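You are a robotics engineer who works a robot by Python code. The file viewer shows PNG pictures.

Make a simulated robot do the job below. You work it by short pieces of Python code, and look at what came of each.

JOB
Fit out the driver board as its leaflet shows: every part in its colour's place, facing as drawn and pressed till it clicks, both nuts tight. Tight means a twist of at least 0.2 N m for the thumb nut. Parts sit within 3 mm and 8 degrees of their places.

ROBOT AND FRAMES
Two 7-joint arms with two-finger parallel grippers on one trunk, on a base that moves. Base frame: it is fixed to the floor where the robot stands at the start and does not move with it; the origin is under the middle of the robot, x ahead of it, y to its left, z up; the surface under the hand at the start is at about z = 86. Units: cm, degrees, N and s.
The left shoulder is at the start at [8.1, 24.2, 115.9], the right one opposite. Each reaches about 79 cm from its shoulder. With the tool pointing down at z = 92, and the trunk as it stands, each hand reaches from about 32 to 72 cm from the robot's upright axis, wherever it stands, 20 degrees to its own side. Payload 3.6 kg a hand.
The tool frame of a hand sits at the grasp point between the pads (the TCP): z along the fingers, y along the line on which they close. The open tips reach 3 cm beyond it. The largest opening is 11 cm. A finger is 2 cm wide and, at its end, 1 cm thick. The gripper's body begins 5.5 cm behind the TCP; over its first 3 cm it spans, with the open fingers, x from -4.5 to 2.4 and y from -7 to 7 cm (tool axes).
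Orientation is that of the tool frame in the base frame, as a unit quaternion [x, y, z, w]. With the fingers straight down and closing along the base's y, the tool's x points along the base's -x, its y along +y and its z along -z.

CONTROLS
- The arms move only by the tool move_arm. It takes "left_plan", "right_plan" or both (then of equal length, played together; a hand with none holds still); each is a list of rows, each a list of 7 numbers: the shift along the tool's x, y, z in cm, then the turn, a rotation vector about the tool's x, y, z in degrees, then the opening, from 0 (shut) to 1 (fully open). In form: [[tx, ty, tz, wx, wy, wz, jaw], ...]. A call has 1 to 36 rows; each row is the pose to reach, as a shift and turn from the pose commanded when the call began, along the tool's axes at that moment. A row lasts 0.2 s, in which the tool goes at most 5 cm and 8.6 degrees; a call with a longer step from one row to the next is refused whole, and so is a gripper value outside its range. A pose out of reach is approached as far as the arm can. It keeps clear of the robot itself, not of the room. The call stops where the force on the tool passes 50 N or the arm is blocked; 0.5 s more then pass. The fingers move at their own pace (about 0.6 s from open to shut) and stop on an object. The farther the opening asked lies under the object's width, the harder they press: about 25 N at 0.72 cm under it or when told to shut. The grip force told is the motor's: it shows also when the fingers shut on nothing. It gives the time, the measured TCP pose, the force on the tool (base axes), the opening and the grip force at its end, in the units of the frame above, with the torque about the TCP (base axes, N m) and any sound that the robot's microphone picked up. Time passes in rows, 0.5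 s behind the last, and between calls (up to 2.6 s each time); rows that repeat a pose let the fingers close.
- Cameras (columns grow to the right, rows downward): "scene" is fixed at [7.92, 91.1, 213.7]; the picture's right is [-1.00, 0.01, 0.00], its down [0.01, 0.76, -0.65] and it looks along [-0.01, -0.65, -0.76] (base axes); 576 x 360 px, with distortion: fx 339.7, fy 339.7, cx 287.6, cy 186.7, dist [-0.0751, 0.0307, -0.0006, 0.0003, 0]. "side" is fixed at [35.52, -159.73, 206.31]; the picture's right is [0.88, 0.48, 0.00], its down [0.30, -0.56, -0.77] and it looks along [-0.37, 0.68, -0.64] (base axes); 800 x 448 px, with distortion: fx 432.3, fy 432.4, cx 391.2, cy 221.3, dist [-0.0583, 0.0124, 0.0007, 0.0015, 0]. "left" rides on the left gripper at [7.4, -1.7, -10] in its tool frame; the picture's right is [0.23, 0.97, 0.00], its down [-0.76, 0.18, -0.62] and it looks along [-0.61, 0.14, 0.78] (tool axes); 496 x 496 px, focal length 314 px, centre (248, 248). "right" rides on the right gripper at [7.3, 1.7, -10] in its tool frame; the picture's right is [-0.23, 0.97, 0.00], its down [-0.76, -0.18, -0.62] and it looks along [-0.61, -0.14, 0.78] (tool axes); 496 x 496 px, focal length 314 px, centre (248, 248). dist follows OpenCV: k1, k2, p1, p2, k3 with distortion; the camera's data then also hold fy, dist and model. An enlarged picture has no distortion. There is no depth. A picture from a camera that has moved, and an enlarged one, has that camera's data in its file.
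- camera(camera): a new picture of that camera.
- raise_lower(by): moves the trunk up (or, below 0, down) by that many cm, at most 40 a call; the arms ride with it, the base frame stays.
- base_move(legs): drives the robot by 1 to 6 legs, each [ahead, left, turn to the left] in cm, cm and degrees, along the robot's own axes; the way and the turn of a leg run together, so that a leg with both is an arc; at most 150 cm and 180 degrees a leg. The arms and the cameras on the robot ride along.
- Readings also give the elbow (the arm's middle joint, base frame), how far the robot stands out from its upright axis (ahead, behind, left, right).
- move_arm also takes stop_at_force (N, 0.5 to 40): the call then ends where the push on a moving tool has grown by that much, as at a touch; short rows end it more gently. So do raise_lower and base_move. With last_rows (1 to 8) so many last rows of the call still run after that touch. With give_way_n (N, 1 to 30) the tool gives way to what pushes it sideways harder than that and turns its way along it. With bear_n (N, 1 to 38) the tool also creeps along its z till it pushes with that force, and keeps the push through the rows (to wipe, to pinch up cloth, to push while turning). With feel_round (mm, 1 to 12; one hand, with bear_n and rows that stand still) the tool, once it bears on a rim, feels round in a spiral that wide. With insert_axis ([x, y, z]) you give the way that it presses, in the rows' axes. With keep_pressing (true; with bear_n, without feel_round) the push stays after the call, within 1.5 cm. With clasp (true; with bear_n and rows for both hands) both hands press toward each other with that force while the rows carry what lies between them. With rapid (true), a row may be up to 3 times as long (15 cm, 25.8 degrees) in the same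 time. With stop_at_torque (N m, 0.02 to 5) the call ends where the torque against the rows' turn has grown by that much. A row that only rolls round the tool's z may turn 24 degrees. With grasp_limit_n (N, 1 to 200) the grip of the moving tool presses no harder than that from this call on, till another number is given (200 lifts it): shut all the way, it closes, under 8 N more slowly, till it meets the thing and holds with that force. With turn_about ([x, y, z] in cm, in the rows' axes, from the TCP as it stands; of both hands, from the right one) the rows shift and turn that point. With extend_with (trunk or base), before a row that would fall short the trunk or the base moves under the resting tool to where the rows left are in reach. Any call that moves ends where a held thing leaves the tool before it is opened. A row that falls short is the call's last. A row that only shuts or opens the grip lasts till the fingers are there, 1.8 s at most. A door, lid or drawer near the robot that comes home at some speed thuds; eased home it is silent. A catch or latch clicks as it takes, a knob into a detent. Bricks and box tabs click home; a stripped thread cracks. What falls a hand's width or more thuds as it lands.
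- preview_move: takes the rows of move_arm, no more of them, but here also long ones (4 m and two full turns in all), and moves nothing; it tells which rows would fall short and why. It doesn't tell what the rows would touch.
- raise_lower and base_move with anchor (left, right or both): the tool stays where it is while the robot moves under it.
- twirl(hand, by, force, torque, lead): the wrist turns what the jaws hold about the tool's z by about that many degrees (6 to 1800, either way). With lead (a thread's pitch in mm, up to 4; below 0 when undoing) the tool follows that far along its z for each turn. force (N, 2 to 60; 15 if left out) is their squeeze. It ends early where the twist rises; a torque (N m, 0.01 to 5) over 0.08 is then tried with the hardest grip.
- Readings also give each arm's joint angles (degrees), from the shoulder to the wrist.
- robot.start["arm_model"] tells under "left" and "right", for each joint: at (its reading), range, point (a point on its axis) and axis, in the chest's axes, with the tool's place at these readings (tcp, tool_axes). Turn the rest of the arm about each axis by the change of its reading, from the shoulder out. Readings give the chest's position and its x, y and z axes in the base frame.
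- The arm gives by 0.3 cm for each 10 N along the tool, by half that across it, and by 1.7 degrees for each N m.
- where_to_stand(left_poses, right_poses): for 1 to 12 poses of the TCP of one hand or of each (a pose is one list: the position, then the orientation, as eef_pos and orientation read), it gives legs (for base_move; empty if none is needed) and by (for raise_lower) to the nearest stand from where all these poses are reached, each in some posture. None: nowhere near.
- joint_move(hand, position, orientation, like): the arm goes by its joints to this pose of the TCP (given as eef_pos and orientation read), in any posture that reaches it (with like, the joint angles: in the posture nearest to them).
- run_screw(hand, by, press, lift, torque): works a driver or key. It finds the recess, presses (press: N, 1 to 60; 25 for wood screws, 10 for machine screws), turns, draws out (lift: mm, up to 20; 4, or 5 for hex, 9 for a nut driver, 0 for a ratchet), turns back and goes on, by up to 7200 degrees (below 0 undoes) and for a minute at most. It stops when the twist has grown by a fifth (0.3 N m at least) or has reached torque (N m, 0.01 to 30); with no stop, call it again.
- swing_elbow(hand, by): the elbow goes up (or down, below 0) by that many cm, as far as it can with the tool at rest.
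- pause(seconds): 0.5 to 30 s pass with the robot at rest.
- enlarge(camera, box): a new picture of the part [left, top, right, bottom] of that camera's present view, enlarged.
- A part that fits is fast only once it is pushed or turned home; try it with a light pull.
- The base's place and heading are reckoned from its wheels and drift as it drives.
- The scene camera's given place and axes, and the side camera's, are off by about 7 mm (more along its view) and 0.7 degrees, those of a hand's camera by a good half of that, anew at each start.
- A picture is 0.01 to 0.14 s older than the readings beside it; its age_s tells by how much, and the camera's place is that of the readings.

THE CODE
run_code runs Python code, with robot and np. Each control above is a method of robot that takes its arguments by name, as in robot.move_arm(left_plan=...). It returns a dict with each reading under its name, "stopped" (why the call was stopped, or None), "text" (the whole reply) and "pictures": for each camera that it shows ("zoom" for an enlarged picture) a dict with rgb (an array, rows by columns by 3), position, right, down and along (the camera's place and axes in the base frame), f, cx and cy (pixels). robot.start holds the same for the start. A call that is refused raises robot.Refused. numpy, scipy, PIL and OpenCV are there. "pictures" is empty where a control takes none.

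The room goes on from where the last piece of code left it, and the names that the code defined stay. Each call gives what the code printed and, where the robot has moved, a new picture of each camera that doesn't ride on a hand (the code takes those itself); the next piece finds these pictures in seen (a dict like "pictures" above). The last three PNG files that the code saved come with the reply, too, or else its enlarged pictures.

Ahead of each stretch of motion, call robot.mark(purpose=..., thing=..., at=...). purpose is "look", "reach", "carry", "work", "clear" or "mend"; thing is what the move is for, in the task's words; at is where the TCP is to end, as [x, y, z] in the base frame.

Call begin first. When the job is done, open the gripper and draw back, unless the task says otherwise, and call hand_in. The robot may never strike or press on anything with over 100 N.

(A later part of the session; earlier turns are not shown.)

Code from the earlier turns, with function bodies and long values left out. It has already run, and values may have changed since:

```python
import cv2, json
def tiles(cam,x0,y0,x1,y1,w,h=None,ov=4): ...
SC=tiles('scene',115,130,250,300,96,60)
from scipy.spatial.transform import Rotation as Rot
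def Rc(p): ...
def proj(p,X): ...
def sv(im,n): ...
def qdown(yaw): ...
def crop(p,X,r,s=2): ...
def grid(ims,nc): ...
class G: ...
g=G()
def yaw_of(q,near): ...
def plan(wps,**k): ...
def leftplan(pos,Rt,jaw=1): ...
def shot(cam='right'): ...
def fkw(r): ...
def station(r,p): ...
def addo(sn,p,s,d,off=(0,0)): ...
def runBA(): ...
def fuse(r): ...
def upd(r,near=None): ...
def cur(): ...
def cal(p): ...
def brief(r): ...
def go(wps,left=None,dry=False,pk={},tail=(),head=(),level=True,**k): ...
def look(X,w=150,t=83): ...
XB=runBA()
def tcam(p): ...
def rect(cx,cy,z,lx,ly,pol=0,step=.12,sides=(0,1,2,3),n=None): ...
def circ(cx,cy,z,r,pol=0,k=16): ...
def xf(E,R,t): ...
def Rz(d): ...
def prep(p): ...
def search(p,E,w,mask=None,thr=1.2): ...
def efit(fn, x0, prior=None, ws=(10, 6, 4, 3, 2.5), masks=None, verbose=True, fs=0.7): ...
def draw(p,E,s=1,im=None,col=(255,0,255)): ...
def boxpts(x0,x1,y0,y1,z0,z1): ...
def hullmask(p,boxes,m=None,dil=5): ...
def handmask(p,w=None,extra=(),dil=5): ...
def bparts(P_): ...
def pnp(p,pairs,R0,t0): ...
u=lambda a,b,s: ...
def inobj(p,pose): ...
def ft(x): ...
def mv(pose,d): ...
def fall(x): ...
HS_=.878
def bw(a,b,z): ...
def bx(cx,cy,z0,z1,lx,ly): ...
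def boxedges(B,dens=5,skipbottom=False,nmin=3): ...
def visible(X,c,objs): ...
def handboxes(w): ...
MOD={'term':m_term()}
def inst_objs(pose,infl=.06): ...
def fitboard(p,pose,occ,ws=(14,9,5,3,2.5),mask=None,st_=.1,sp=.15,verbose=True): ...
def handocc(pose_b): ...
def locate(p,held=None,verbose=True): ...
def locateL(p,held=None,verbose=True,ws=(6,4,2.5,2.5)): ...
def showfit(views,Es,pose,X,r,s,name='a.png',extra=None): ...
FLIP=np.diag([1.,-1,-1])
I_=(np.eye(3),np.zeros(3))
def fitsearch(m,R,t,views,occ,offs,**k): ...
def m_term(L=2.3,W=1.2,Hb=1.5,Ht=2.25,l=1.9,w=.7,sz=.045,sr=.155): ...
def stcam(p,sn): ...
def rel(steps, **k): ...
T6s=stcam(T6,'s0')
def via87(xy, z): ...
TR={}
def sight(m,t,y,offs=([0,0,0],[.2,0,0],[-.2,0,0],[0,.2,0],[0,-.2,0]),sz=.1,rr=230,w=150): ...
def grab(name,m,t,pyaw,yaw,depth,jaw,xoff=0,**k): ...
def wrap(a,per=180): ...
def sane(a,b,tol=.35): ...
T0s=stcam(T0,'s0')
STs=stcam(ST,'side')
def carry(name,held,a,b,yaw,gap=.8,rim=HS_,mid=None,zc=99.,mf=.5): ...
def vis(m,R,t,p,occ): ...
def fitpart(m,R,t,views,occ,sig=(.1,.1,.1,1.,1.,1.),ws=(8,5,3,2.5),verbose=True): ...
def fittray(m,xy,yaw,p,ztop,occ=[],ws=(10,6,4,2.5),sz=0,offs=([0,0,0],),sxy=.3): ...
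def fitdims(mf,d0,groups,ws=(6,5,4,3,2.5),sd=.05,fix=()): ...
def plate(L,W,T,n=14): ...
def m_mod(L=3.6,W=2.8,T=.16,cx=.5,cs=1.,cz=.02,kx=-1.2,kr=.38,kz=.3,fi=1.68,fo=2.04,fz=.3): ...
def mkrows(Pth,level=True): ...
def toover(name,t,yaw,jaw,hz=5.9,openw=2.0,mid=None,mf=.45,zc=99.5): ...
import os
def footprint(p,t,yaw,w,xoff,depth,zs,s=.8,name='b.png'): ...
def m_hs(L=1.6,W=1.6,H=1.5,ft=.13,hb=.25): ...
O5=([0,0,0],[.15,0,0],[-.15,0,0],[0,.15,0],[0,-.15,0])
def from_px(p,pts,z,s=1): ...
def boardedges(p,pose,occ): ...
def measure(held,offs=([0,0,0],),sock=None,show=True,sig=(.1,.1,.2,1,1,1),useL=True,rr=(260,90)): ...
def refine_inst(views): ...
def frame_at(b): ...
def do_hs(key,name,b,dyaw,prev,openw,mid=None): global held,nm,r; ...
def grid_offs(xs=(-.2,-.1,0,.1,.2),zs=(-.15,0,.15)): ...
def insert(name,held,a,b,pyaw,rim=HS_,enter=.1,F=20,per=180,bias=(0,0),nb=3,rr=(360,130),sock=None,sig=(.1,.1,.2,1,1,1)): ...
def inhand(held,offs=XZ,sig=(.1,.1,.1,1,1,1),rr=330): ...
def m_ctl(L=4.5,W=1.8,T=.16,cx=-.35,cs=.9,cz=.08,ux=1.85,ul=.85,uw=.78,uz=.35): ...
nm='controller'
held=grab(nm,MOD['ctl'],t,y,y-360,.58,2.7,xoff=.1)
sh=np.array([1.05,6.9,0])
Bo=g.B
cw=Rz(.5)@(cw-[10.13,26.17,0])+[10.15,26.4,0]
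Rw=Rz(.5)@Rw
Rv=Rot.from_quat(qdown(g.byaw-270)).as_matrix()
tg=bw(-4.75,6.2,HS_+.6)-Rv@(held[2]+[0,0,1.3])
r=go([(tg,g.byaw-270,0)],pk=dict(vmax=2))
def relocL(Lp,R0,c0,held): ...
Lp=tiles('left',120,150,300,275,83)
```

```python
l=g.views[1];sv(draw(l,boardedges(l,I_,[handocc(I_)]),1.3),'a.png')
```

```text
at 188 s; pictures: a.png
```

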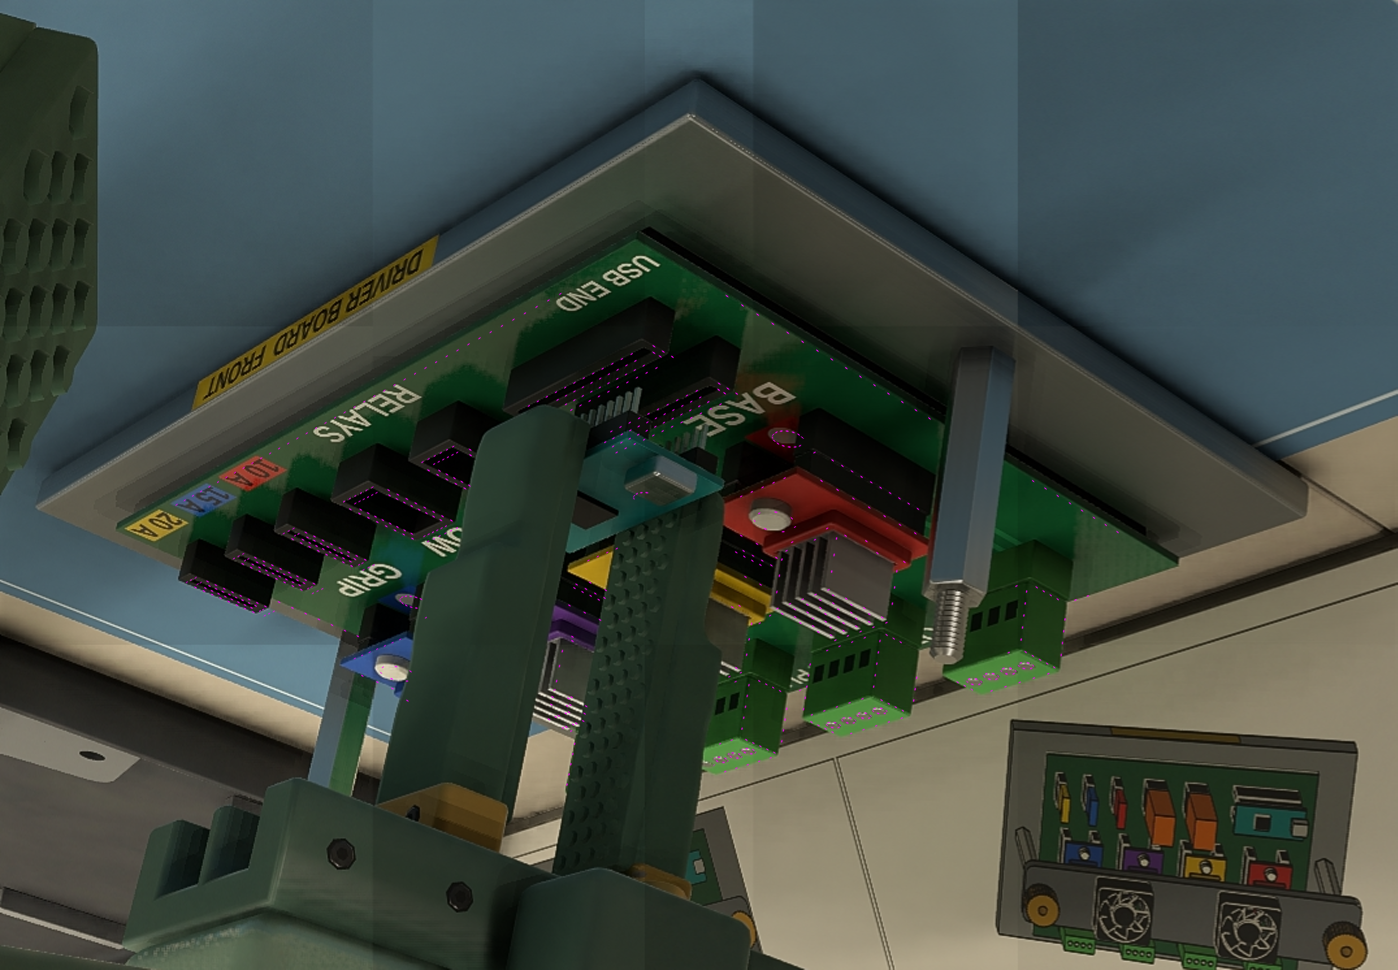

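```python
pL=pnp(l,[((-7,9.5,0),u(639,236,1.3)),((7,9.5,0),u(1178,562,1.3)),((-7,-9.5,0),u(117,526,1.3)),((-1.2,6.6,0),u(783,435,1.3)),((-1.2,6.6,1.85),u(770,519,1.3)),((-1.2,-6.6,1.85),u(392,673,1.3)),((-1.2,-6.6,0),u(406,599,1.3)),((0,10.72,5.25),u(944,655,1.3))],np.eye(3),np.zeros(3))
l=inobj(l,pL);g.Lc=(l['position'],Rc(l));l=locateL(Lp,held,ws=(4,3,2.5))
held[2]=np.array([.038,0,2.452]);measure(held,grid_offs((-.1,0,.1)),'C',rr=(400,140))
```

```text
pnp 2.000536571033024
 board fit (700, 0.406966760687197) shift [-0.081  0.137  0.11 ] rot [0.147 0.228 0.081]
 board fit (291, 0.5885593858679595) shift [-0.     0.117 -0.064] rot [0.022 0.225 0.031]
 board fit (709, 0.4017190013630754) shift [-0.004  0.009  0.004] rot [-0.002  0.002 -0.004]
 part fit inliers 0.94 (137, 0.2007790027030255)
top [-4.734  6.15   2.916] bottom [-4.738  6.137  1.616] rot [ 0.183  0.552 89.906] in hand [0.118 0.001 2.322] TCP [-4.735  6.26   5.238]
at 188 s; pictures: a.png
```

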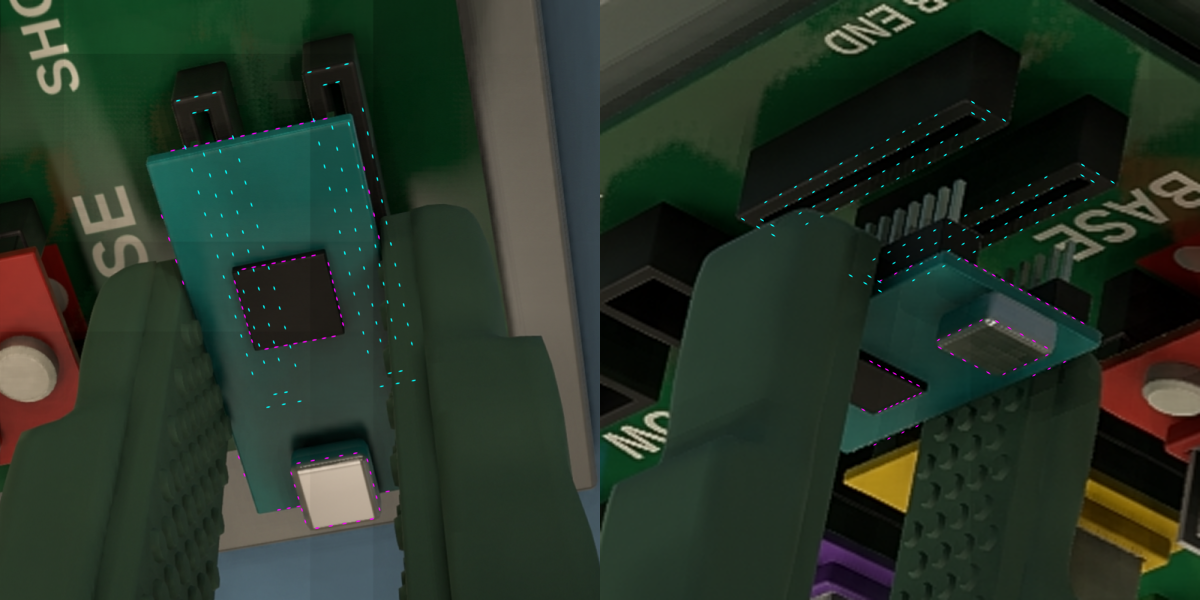

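```python
r=insert(nm,held,-4.75,6.2,90,per=360,sock='C',rr=(400,140))
```

```text
correction [-0.014  0.058] turn 0.09 gap 0.74
t 189.2 pos [60.27 33.15 92.25] yaw -277.82 tilt [-0.09  0.29] F [1.4, 1.4, 1.6] M [0.02, -0.02, 0.0] w 2.02 grip 24.5 j [86, 16, -78, 89, -145, 120, 140] elb z 108.48 stop None []
  moved [ 0.01  0.04 -0.64]
 board fit (199, 0.765437374948574) shift [-0.041 -0.029  0.123] rot [-0.643 -1.637  0.032]
 board fit (660, 0.4074908582440427) shift [ 0.002 -0.007  0.002] rot [-0.001 -0.026  0.018]
 part fit inliers 0.61 (132, 0.4117640082883096)
top [-4.683  6.322  2.229] bottom [-4.759  6.324  0.931] rot [ 3.364 -0.12  90.092] in hand [0.138 0.01  2.281] TCP [-4.6    6.433  4.51 ]
NOT ENTERED
at 189 s; pictures: scene, side, a.png
```

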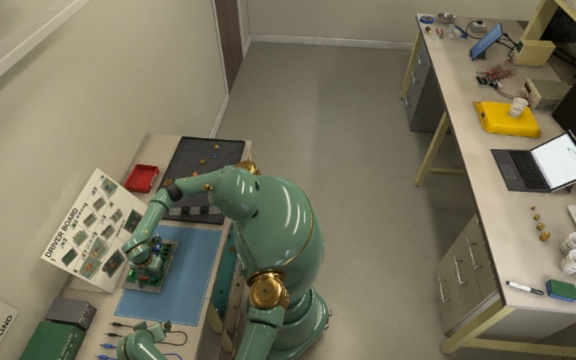

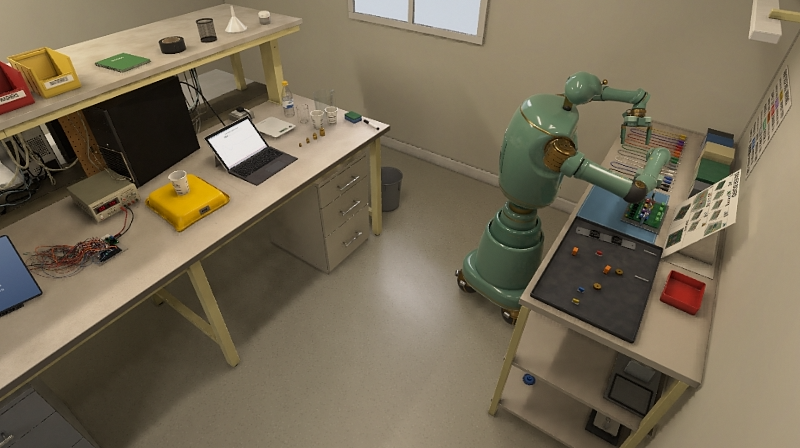

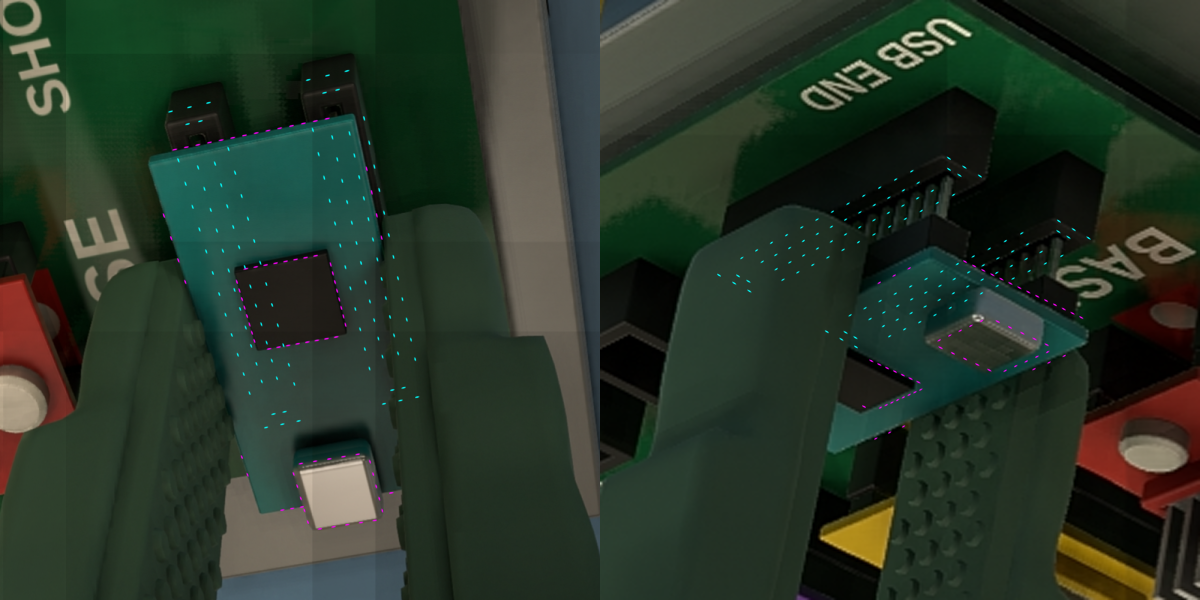

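```python
def locate(p,held=None,verbose=True):
    occ=[(g.R,g.p,handboxes(g.r['right_width']),.08)]
    if held: occ.append((g.R@held[1],g.p+g.R@held[2],held[0]['boxes'],.12))
    E=boardedges(p,g.B,occ);uv=proj(p,xf(E,*g.B)[:,:3]);Hh,Ww=p['rgb'].shape[:2];E=E[(uv[:,0]>0)&(uv[:,0]<Ww)&(uv[:,1]>0)&(uv[:,1]<Hh)]
    Ew=xf(E,*g.B);uv=proj(p,Ew[:,:3]);t=proj(p,Ew[:,:3]+.01*Ew[:,3:6])-uv;t/=np.linalg.norm(t,axis=1)[:,None];n=np.c_[-t[:,1],t[:,0]]
    I=cv2.GaussianBlur(prep(p),(0,0),1.5);gx=cv2.Sobel(I,cv2.CV_32F,1,0);gy=cv2.Sobel(I,cv2.CV_32F,0,1);cand=[]
    for dz in(-.15,-.075,0,.075,.15):
        for dx in np.arange(-.27,.28,.03):
            for dy in np.arange(-.27,.28,.03):
                q=proj(p,Ew[:,:3]+[dx,dy,dz]);x=q[:,0].clip(0,Ww-1).astype(int);y=q[:,1].clip(0,Hh-1).astype(int)
                cand.append((np.sqrt(np.linalg.norm(gx[y,x]*n[:,:1]+gy[y,x]*n[:,1:],axis=1)).mean(),dx,dy,dz))
    cand.sort(reverse=True);best=None
    for c in cand[:3]:
        ps=fitboard(p,(g.B[0],g.B[1]+c[1:]),occ,ws=(6,4,3,2.5),st_=.05,verbose=False);Ex=xf(E,*ps);q,nn,ok=search(p,Ex,2.5)
        sc=(ok&(abs(((proj(p,Ex[:,:3])-q)*nn).sum(1))<1)).mean()
        if best is None or sc>best[0]: best=(sc,ps,g.fitinfo)
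    pose=best[1];g.Bv=pose;g.bq=best[0]
    if verbose: print(' board inl %.2f'%best[0],best[2],'rot',np.degrees(Rot.from_matrix(pose[0]@g.B[0].T).as_rotvec()))
    g.Tb=(pose[0].T@g.R,pose[0].T@(g.p-pose[1]))
    return inobj(p,pose)
held[1]=FLIP@Rz(180);held[2]=np.array([.118,0,2.322])
measure(held,grid_offs((0,),(-.1,0,.1)),'C',rr=(400,140))
```

```text
board inl 0.66 (274, 0.5853823716678015) rot [ 0.024  0.258 -0.099]
 board fit (665, 0.37815737306792085) shift [-0.     0.002  0.   ] rot [-0.002 -0.003  0.003]
 part fit inliers 0.95 (137, 0.2250063656775379)
top [-4.76   6.185  2.217] bottom [-4.757  6.174  0.917] rot [-0.127  0.487 89.937] in hand [0.121 0.    2.318] TCP [-4.765  6.294  4.535]
at 189 s; pictures: a.png
```

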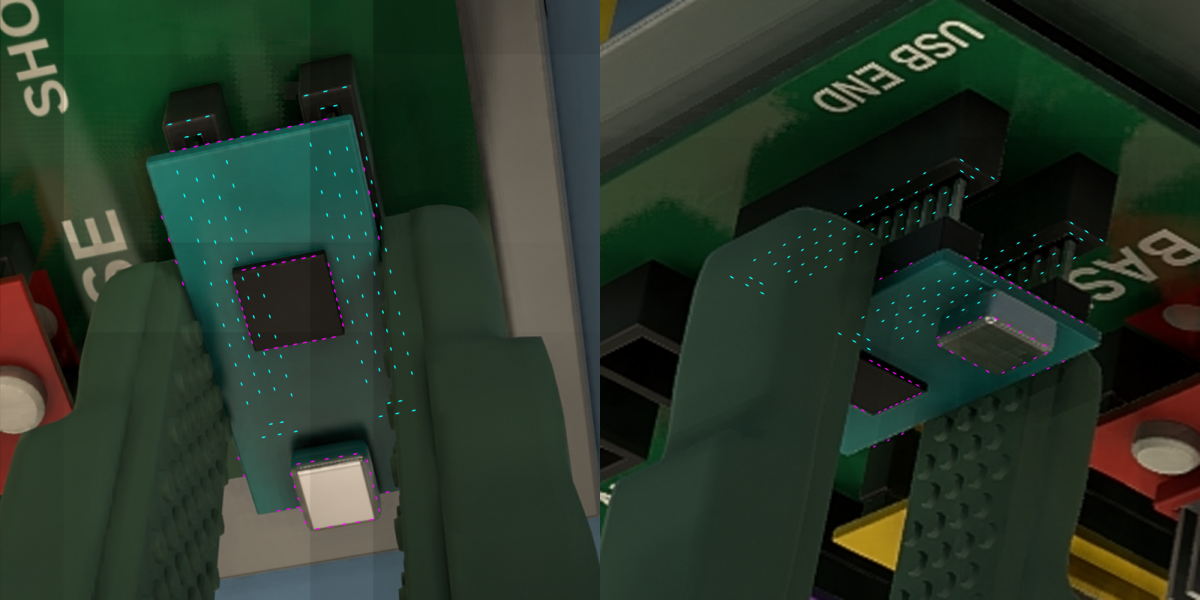

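```python
r=rel([(0,.01,0,0,0)]*3,bear_n=20);measure(held,[[0,0,z] for z in(0,.15)],'C',rr=(400,140))
def m_rel(L=2.2,W=1.6,H=2.2,l=1.6,w=1.0,Ht=2.9):
    bs=[bx(0,0,-H,0,L,W),bx(0,0,-Ht,-H+.05,l,w)]
    return dict(boxes=bs,E=np.vstack([boxedges(b,0,nmin=10) for b in bs]),h=Ht)
MOD['rel']=m_rel();SCs=stcam(SC,'scene')
c=(XB['rmm']+XB['rpp'])/2;TR['R1']=fittray(MOD['rel'],c[:2],88,T6s,89.15,ws=(5,3,2.5))[:2]
c,y=from_px(T0s,[(925,645),(866,641),(865,669),(922,673)],89.15);TR['R2']=fittray(MOD['rel'],c[:2],y,T6s,89.15,ws=(10,6,3,2.5),offs=O5)[:2];print(TR['R1'],TR['R2'])
dr,ps=fitdims(m_rel,np.array([2.18,1.56,2.2,1.6,1.,2.9]),[(Rz(TR['R1'][1]),TR['R1'][0],[T6s,STs],[]),(Rz(TR['R2'][1]),TR['R2'][0],[T6s,STs],[])],ws=(6,4,3,2.5),sd=.1);print(dr,[p[1] for p in ps])
ims=[]
for (p,E),rr in zip(g.fd,(100,50,100,50)):
    c=crop(p,E[:,:3].mean(0),rr);c.pop('_g',None);ims.append(draw(c,E,350/(2*rr)))
sv(grid(ims,4),'b.png')
```

```text
t 190.2 pos [60.21 33.12 91.87] yaw -277.73 tilt [0.27 0.44] F [0.4, -1.7, 16.3] M [-0.02, -0.03, -0.02] w 2.02 grip 25.0 j [85, 16, -78, 89, -145, 119, 140] elb z 108.26 stop None []
  moved [-0.06 -0.04 -0.38]
 board inl 0.67 (246, 0.5510711694406595) rot [0.223 0.09  0.038]
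 board fit (633, 0.3673167580198377) shift [ 0.079  0.057 -0.025] rot [-0.009  0.024  0.054]
 part fit inliers 0.90 (137, 0.3032664932936432)
top [-4.769  6.186  1.884] bottom [-4.761  6.172  0.585] rot [-0.352  0.622 89.876] in hand [0.129 0.002 2.304] TCP [-4.781  6.304  4.189]
 part fit inliers 0.60 (84, 0.31679664373949545)
 part fit inliers 0.56 (92, 0.29886156140253906)
(array([ 40.625, -16.418,  89.15 ]), np.float64(88.08758991981134)) (array([ 53.539, -20.916,  89.15 ]), np.float64(-107.11686333387345))
edges [89, 138, 105, 117] med px 0.15
[2.182 1.484 2.123 1.571 0.978 2.838] [array([ 40.537, -16.424,  89.188]), array([ 53.478, -20.905,  89.15 ])]
at 190 s; pictures: scene, side, a.png, b.png
```

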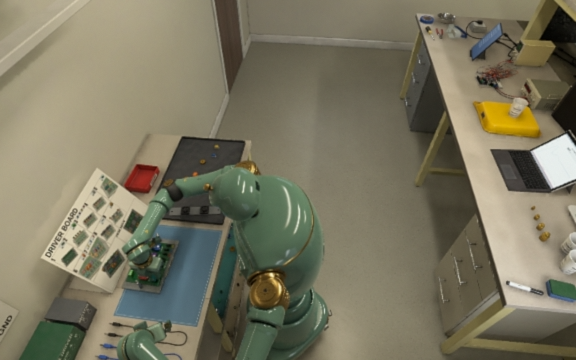

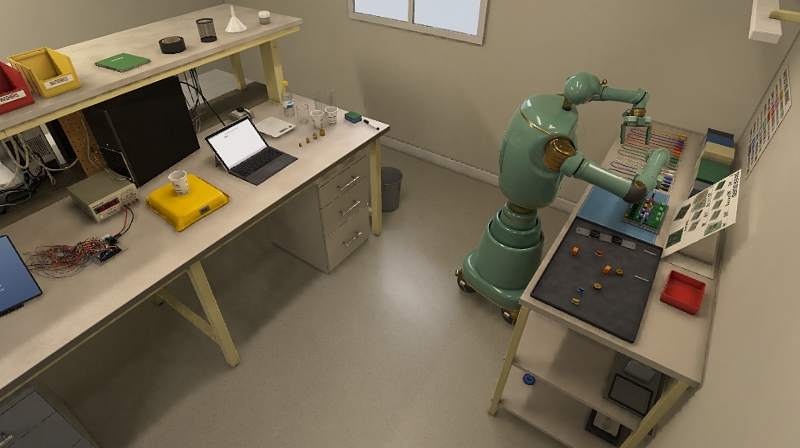

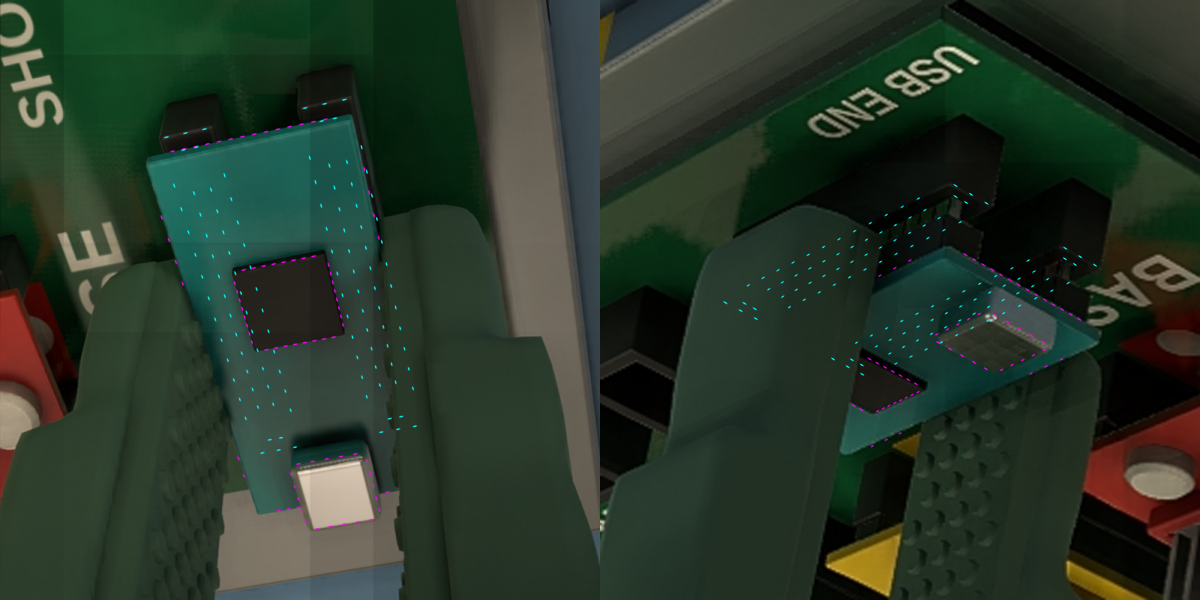

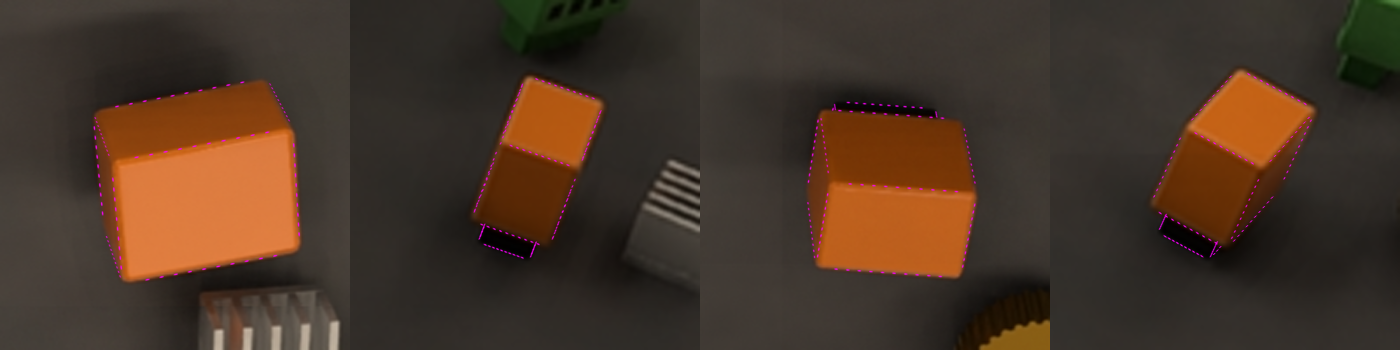

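```python
r=rel([(0,0,0,0,0)]*3,bear_n=30);measure(held,[[0,0,z] for z in(0,.15)],'C',rr=(400,140))
```

```text
t 191.0 pos [60.23 33.1  91.71] yaw -277.75 tilt [0.12 0.21] F [2.7, -1.2, 28.4] M [-0.25, 0.11, 0.03] w 2.02 grip 25.2 j [85, 16, -78, 88, -145, 119, 140] elb z 108.16 stop None ['heard: snap']
  moved [ 0.02 -0.02 -0.16]
 board inl 0.68 (248, 0.5228034352652489) rot [-0.007  0.239  0.043]
 board fit (613, 0.3626981149431441) shift [ 0.06  -0.007 -0.044] rot [-0.016  0.037 -0.014]
 part fit inliers 0.95 (135, 0.24946389894782334)
top [-4.765  6.19   1.632] bottom [-4.757  6.177  0.332] rot [-0.353  0.596 89.836] in hand [0.125 0.001 2.311] TCP [-4.778  6.304  3.943]
at 191 s; pictures: scene, side, a.png
```

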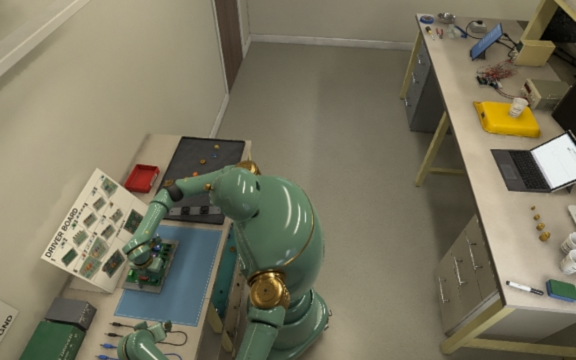

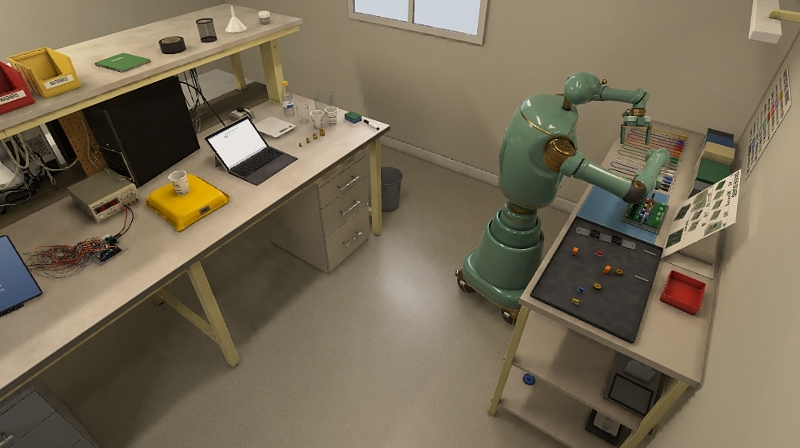

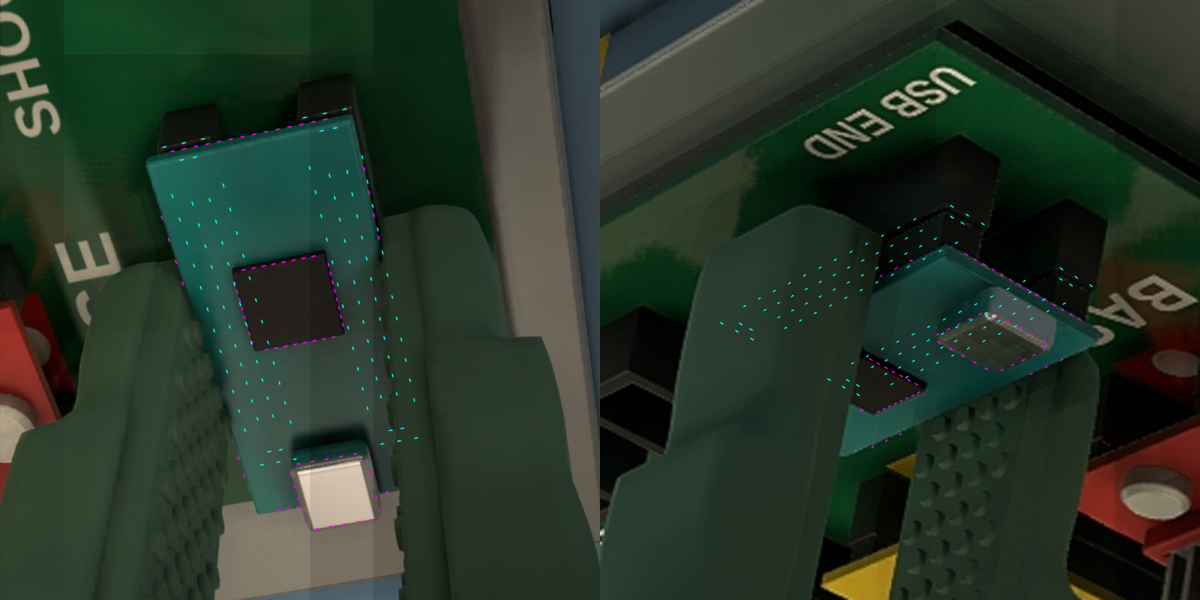

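```python
g.inst.append((MOD['ctl'],Rz(90),np.array([-4.75,6.2,1.62])))
MOD['rel']=m_rel(*dr);TR['R1']=(ps[0][1],88.1);TR['R2']=(ps[1][1],72.9)
t,y=TR['R1'];t=t+g.off
r=toover((nm,'first relay'),t,y-270,3.3,openw=2.7,hz=6.8,zc=100.5,mid=(54,-4,100.5));nm='first relay'
if r: t,y=sight(MOD['rel'],t,y,rr=260,sz=.1)
```

```text
t 196.9 pos [ 40.2  -16.53  94.46] yaw -182.09 tilt [-0.2   0.43] F [-0.1, 0.1, 0.0] M [-0.01, 0.02, 0.0] w 3.32 grip 0.0 j [87, 127, -87, 138, -118, 94, -4] elb z 119.17 stop None []
 part fit inliers 0.83 (100, 0.2268993692200657)
seen at [ 40.32  -16.546  88.933] yaw 87.26 diff [-0.067  0.028 -0.295]
at 197 s; pictures: scene, side, b.png
```

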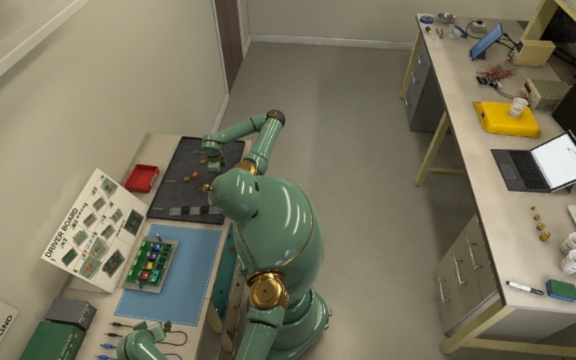

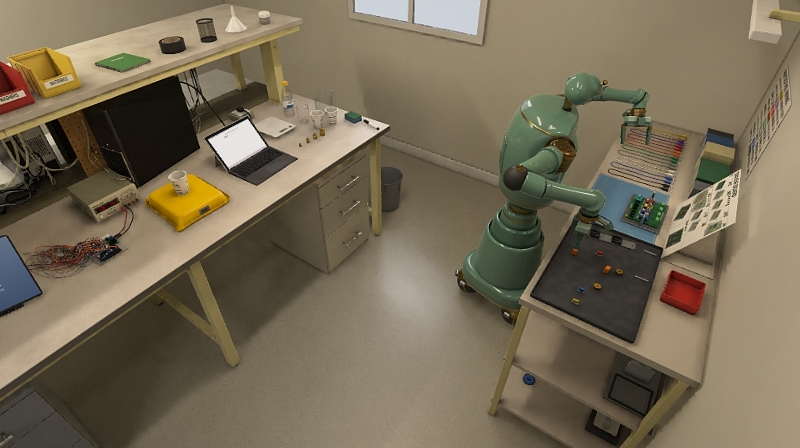

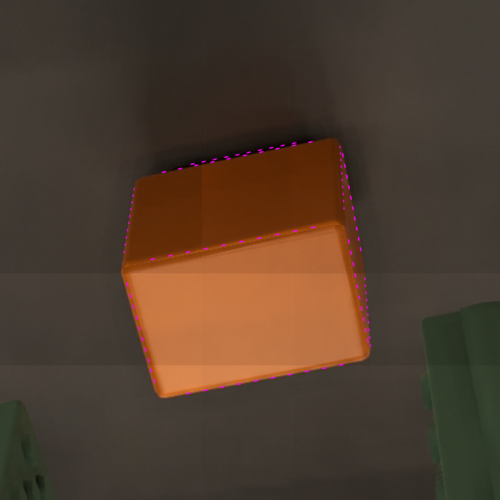

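```python
t,y,_=fittray(MOD['rel'],t[:2]+[.15,0],y,g.V,89.2,ws=(8,5,3,2.5),offs=O5);print(t,y)
held=grab(nm,MOD['rel'],t,y,y-270,1.35,3.0);inhand(held,sig=(.1,.1,0,1,1,1))
r=carry(nm,held,-4.7,-1.4,g.byaw-90,zc=101,gap=.6,mid=(53,-3,101))
if r:
    g.Tb=(g.B[0].T@g.R,g.B[0].T@(g.p-g.B[1]))
    measure(held,grid_offs((-.1,0,.1)),'R1',rr=(320,120),sig=(.1,.1,.1,.5,.5,1))
```

```text
part fit inliers 0.62 (88, 0.40881838496010153)
[ 40.417 -16.565  89.2  ] 87.30937958934912
t 198.8 pos [ 40.48 -16.56  90.97] yaw -182.70 tilt [ 0.13 -0.34] F [-0.6, -0.6, -0.1] M [0.02, 0.0, -0.01] w 2.11 grip 25.0 j [87, 125, -95, 137, -123, 87, 2] elb z 118.96 stop None []
 part fit inliers 0.86 (48, 0.06053411041072485)
in hand [-0.122  0.009  1.8  ] [ 0.156 -0.49  89.967]
t 202.6 pos [59.19 25.51 93.76] yaw -97.97 tilt [ 0.02 -0.11] F [0.4, 0.3, -0.3] M [0.04, 0.01, 0.01] w 2.13 grip 25.0 j [87, 30, -79, 103, -141, 120, -39] elb z 109.81 stop None []
 board inl 0.72 (452, 0.47872154458238136) rot [-0.055  0.229  0.011]
 board fit (882, 0.4374590397730068) shift [-0.153 -0.014  0.076] rot [ 0.067 -0.074  0.082]
 part fit inliers 0.75 (129, 0.2796725768700847)
top [-4.71  -1.429  4.375] bottom [-4.745 -1.431  1.537] rot [  0.036  -0.712 179.938] in hand [-0.077  0.041  1.691] TCP [-4.758 -1.352  6.066]
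at 203 s; pictures: scene, side, b.png, a.png
```

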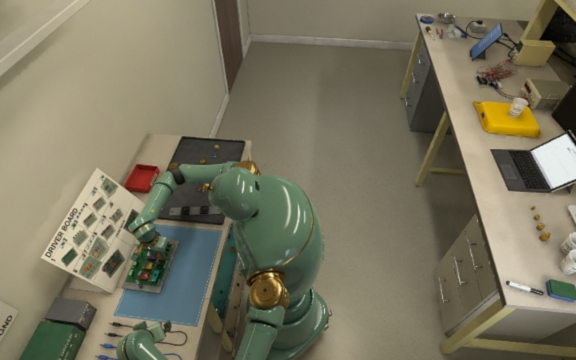

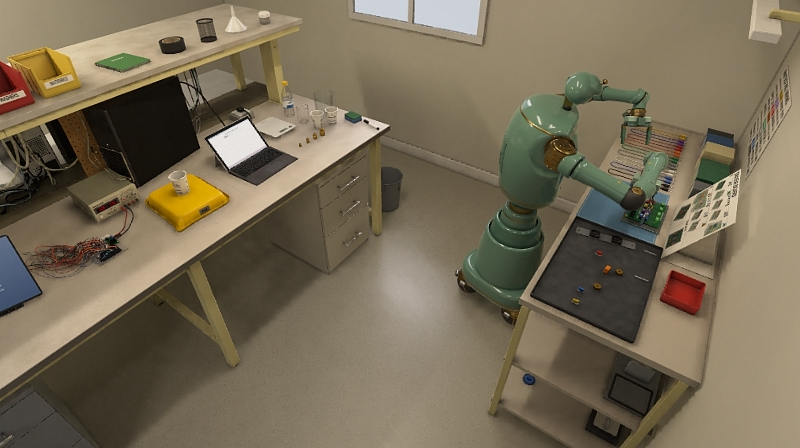

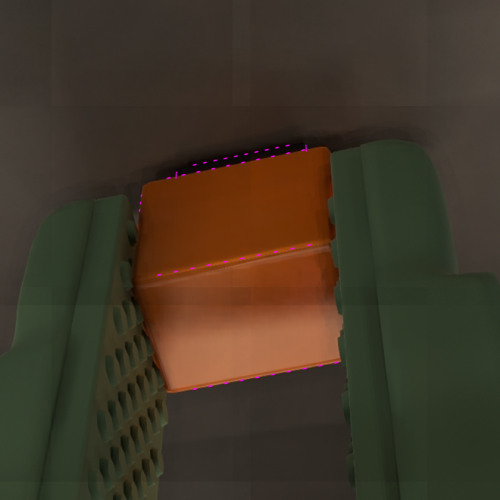

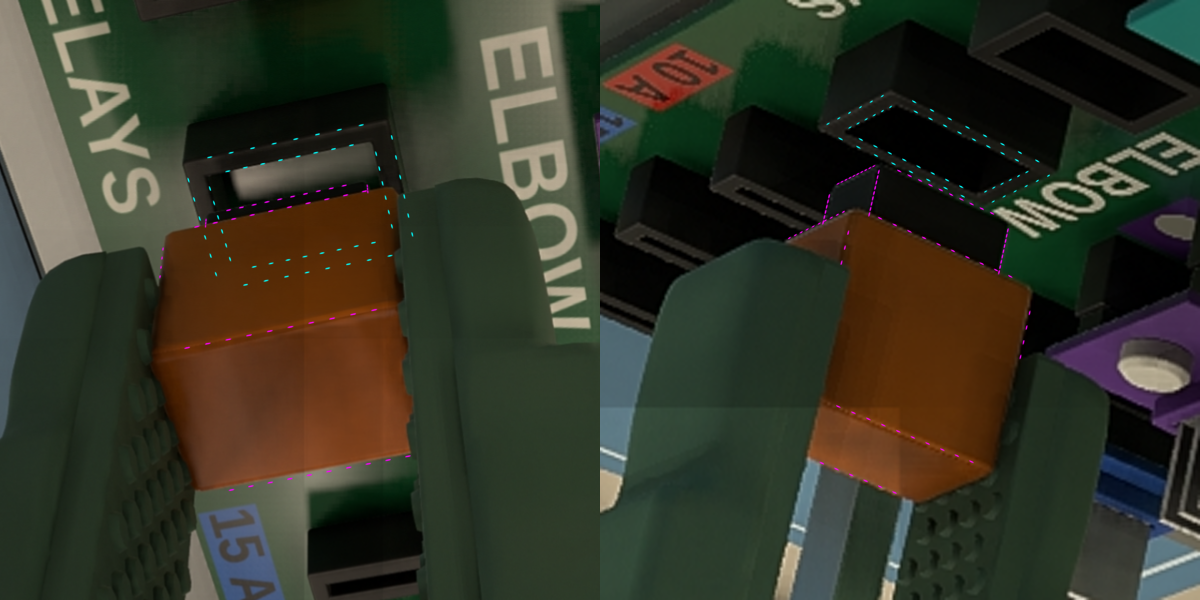

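```python
SG=(.1,.1,.1,.5,.5,1)
r=insert(nm,held,-4.7,-1.4,0,sock='R1',rr=(320,120),bias=(.015,0),F=25,sig=SG,enter=.15)
if r and 'snap' in r['text']:
    g.inst.append((MOD['rel'],Rz(0),np.r_[-4.7,-1.4,g.pp[1][2]]))
    t,y=TR['R2'];t=t+g.off
    r=toover((nm,'second relay'),t,y-270,3.3,openw=2.9,hz=6.5,zc=100.5);nm='second relay'
    if r: t,y=sight(MOD['rel'],np.r_[t[:2],89.15],y,rr=260,sz=0)
```

```text
correction [0.048 0.031] turn 0.06 gap 0.66
t 203.8 pos [59.3  25.54 93.06] yaw -98.00 tilt [ 0.05 -0.06] F [1.1, -1.3, 3.9] M [-0.05, -0.01, -0.01] w 2.13 grip 25.0 j [86, 30, -79, 103, -141, 119, -39] elb z 109.72 stop None []
  moved [ 0.11  0.05 -0.7 ]
 board inl 0.72 (424, 0.5220589354563079) rot [-0.018  0.285  0.027]
 board fit (843, 0.4403804096074138) shift [ 0.029 -0.024 -0.019] rot [-0.034 -0.032 -0.06 ]
 part fit inliers 0.79 (115, 0.3506931990501666)
top [-4.648 -1.413  3.662] bottom [-4.687 -1.411  0.824] rot [ -0.039  -0.793 179.351] in hand [-0.078  0.043  1.69 ] TCP [-4.7   -1.334  5.352]
t 204.7 pos [59.24 25.57 92.48] yaw -97.99 tilt [ 0.11 -0.11] F [-1.5, -3.0, 13.8] M [-0.15, 0.02, -0.03] w 2.13 grip 25.0 j [86, 30, -79, 103, -142, 118, -39] elb z 109.08 stop None ['heard: snap']
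  moved [-0.06  0.02 -0.58]
 board inl 0.70 (417, 0.49744524840653426) rot [-0.045  0.293  0.017]
 board fit (828, 0.43112690595163516) shift [ 0.081  0.037 -0.022] rot [-0.016  0.053  0.002]
 part fit inliers 0.72 (87, 0.31250786451270524)
top [-4.655 -1.414  3.164] bottom [-4.656 -1.41   0.326] rot [ -0.074  -0.016 179.814] in hand [-0.079  0.037  1.694] TCP [-4.704 -1.335  4.858]
t 210.1 pos [ 53.39 -21.03  95.24] yaw -197.05 tilt [-0.02 -0.27] F [-0.5, -0.4, 0.3] M [-0.01, -0.01, 0.02] w 3.2 grip 0.0 j [70, 105, -70, 110, -115, 96, 6] elb z 119.21 stop None []
 part fit inliers 0.85 (100, 0.2654101763284684)
seen at [ 53.331 -20.972  89.15 ] yaw 72.24 diff [0.003 0.083 0.   ]
at 210 s; pictures: scene, side, a.png, b.png
```

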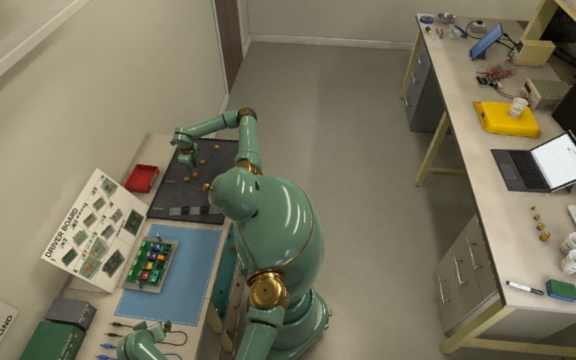

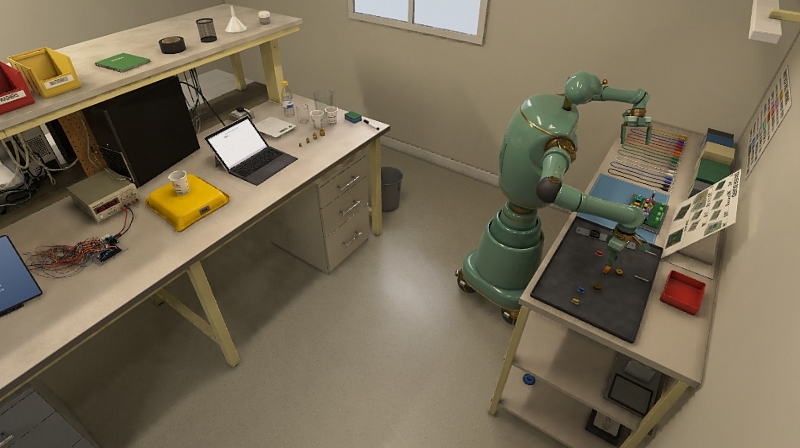

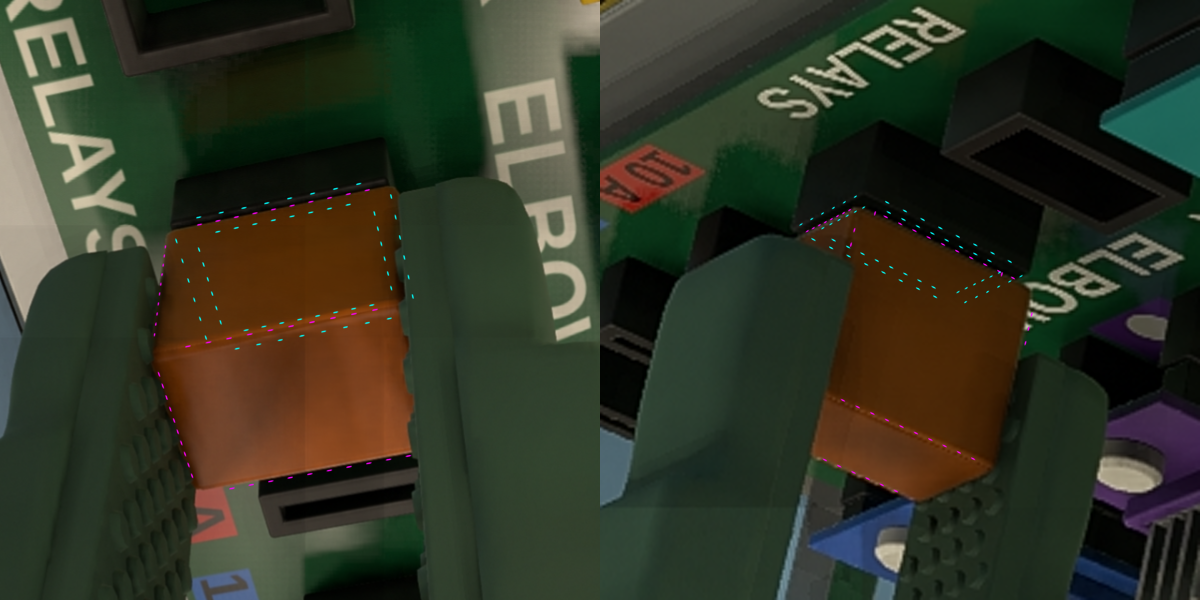

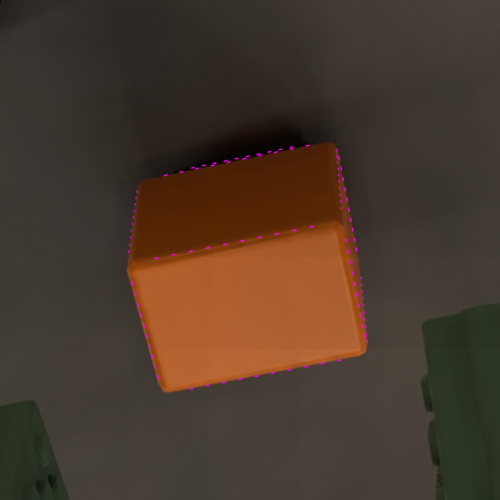

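```python
held=grab(nm,MOD['rel'],t,y,y-270,1.35,3.0);inhand(held,sig=(.1,.1,0,1,1,1))
r=carry(nm,held,-4.7,1.5,g.byaw-90,zc=101,gap=.6)
if r:
    g.Tb=(g.B[0].T@g.R,g.B[0].T@(g.p-g.B[1]))
    measure(held,grid_offs((-.1,0,.1)),'R0',rr=(320,120),sig=SG)
    if sane(-4.7,1.5,.45): r=insert(nm,held,-4.7,1.5,0,sock='R0',rr=(320,120),bias=(.6*held[2][1],0),F=25,sig=SG,enter=.15,nb=4)
os.remove('b.png')
```

```text
t 212.0 pos [ 53.37 -20.99  90.72] yaw -197.44 tilt [-0.09 -0.38] F [-0.1, 0.7, 0.4] M [-0.01, -0.02, 0.0] w 2.08 grip 25.2 j [68, 103, -76, 109, -114, 86, 11] elb z 118.31 stop None []
 part fit inliers 0.98 (48, 0.3041244106093054)
in hand [-0.075  0.011  1.65 ] [-0.568 -0.74  89.631]
t 216.0 pos [59.83 28.37 93.59] yaw -98.30 tilt [ 0.17 -0.23] F [0.4, 0.2, -0.3] M [0.0, 0.0, -0.01] w 2.08 grip 25.1 j [87, 24, -79, 98, -142, 120, -39] elb z 109.68 stop None []
 board inl 0.73 (388, 0.3807301878254317) rot [-0.025  0.286  0.049]
 board fit (834, 0.4360870658410796) shift [-0.077 -0.044  0.028] rot [ 0.011 -0.015 -0.06 ]
 part fit inliers 0.84 (124, 0.19522218741293454)
top [-4.551  1.552  4.38 ] bottom [-4.558  1.561  1.541] rot [ -0.176  -0.156 179.379] in hand [0.01  0.012 1.5  ] TCP [-4.575  1.546  5.879]
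correction [-0.137 -0.058] turn 0.62 gap 0.66
t 217.3 pos [59.72 28.25 92.91] yaw -97.52 tilt [0.28 0.03] F [-0.2, 1.6, 4.9] M [0.05, 0.03, 0.0] w 2.08 grip 25.2 j [86, 25, -79, 98, -142, 119, -39] elb z 109.41 stop None []
  moved [-0.09 -0.13 -0.68]
 board inl 0.74 (349, 0.3873777887362119) rot [0.054 0.261 0.043]
 board fit (796, 0.4453584400660237) shift [ 0.035 -0.07  -0.03 ] rot [-0.037 -0.022 -0.081]
 part fit inliers 0.74 (93, 0.40801256253839857)
top [-4.66   1.467  3.672] bottom [-4.714  1.487  0.834] rot [ -0.395  -1.078 179.745] in hand [0.006 0.038 1.508] TCP [-4.713  1.46   5.18 ]
t 218.5 pos [59.59 28.29 92.27] yaw -97.58 tilt [0.42 0.07] F [-0.1, -0.8, 20.2] M [-0.01, 0.05, 0.0] w 2.08 grip 24.5 j [86, 25, -80, 98, -142, 118, -39] elb z 108.91 stop None ['heard: snap']
  moved [-0.13  0.02 -0.64]
 board inl 0.72 (324, 0.4007582294974351) rot [0.007 0.216 0.009]
 board fit (782, 0.44674646271323104) shift [ 0.097  0.056 -0.062] rot [-0.036  0.065  0.002]
 part fit inliers 0.69 (66, 0.274026044645908)
top [-4.685  1.477  3.05 ] bottom [-4.742  1.516  0.212] rot [ -0.785  -1.154 179.596] in hand [0.014 0.025 1.497] TCP [-4.727  1.459  4.546]
at 219 s; pictures: scene, side, a.png
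```

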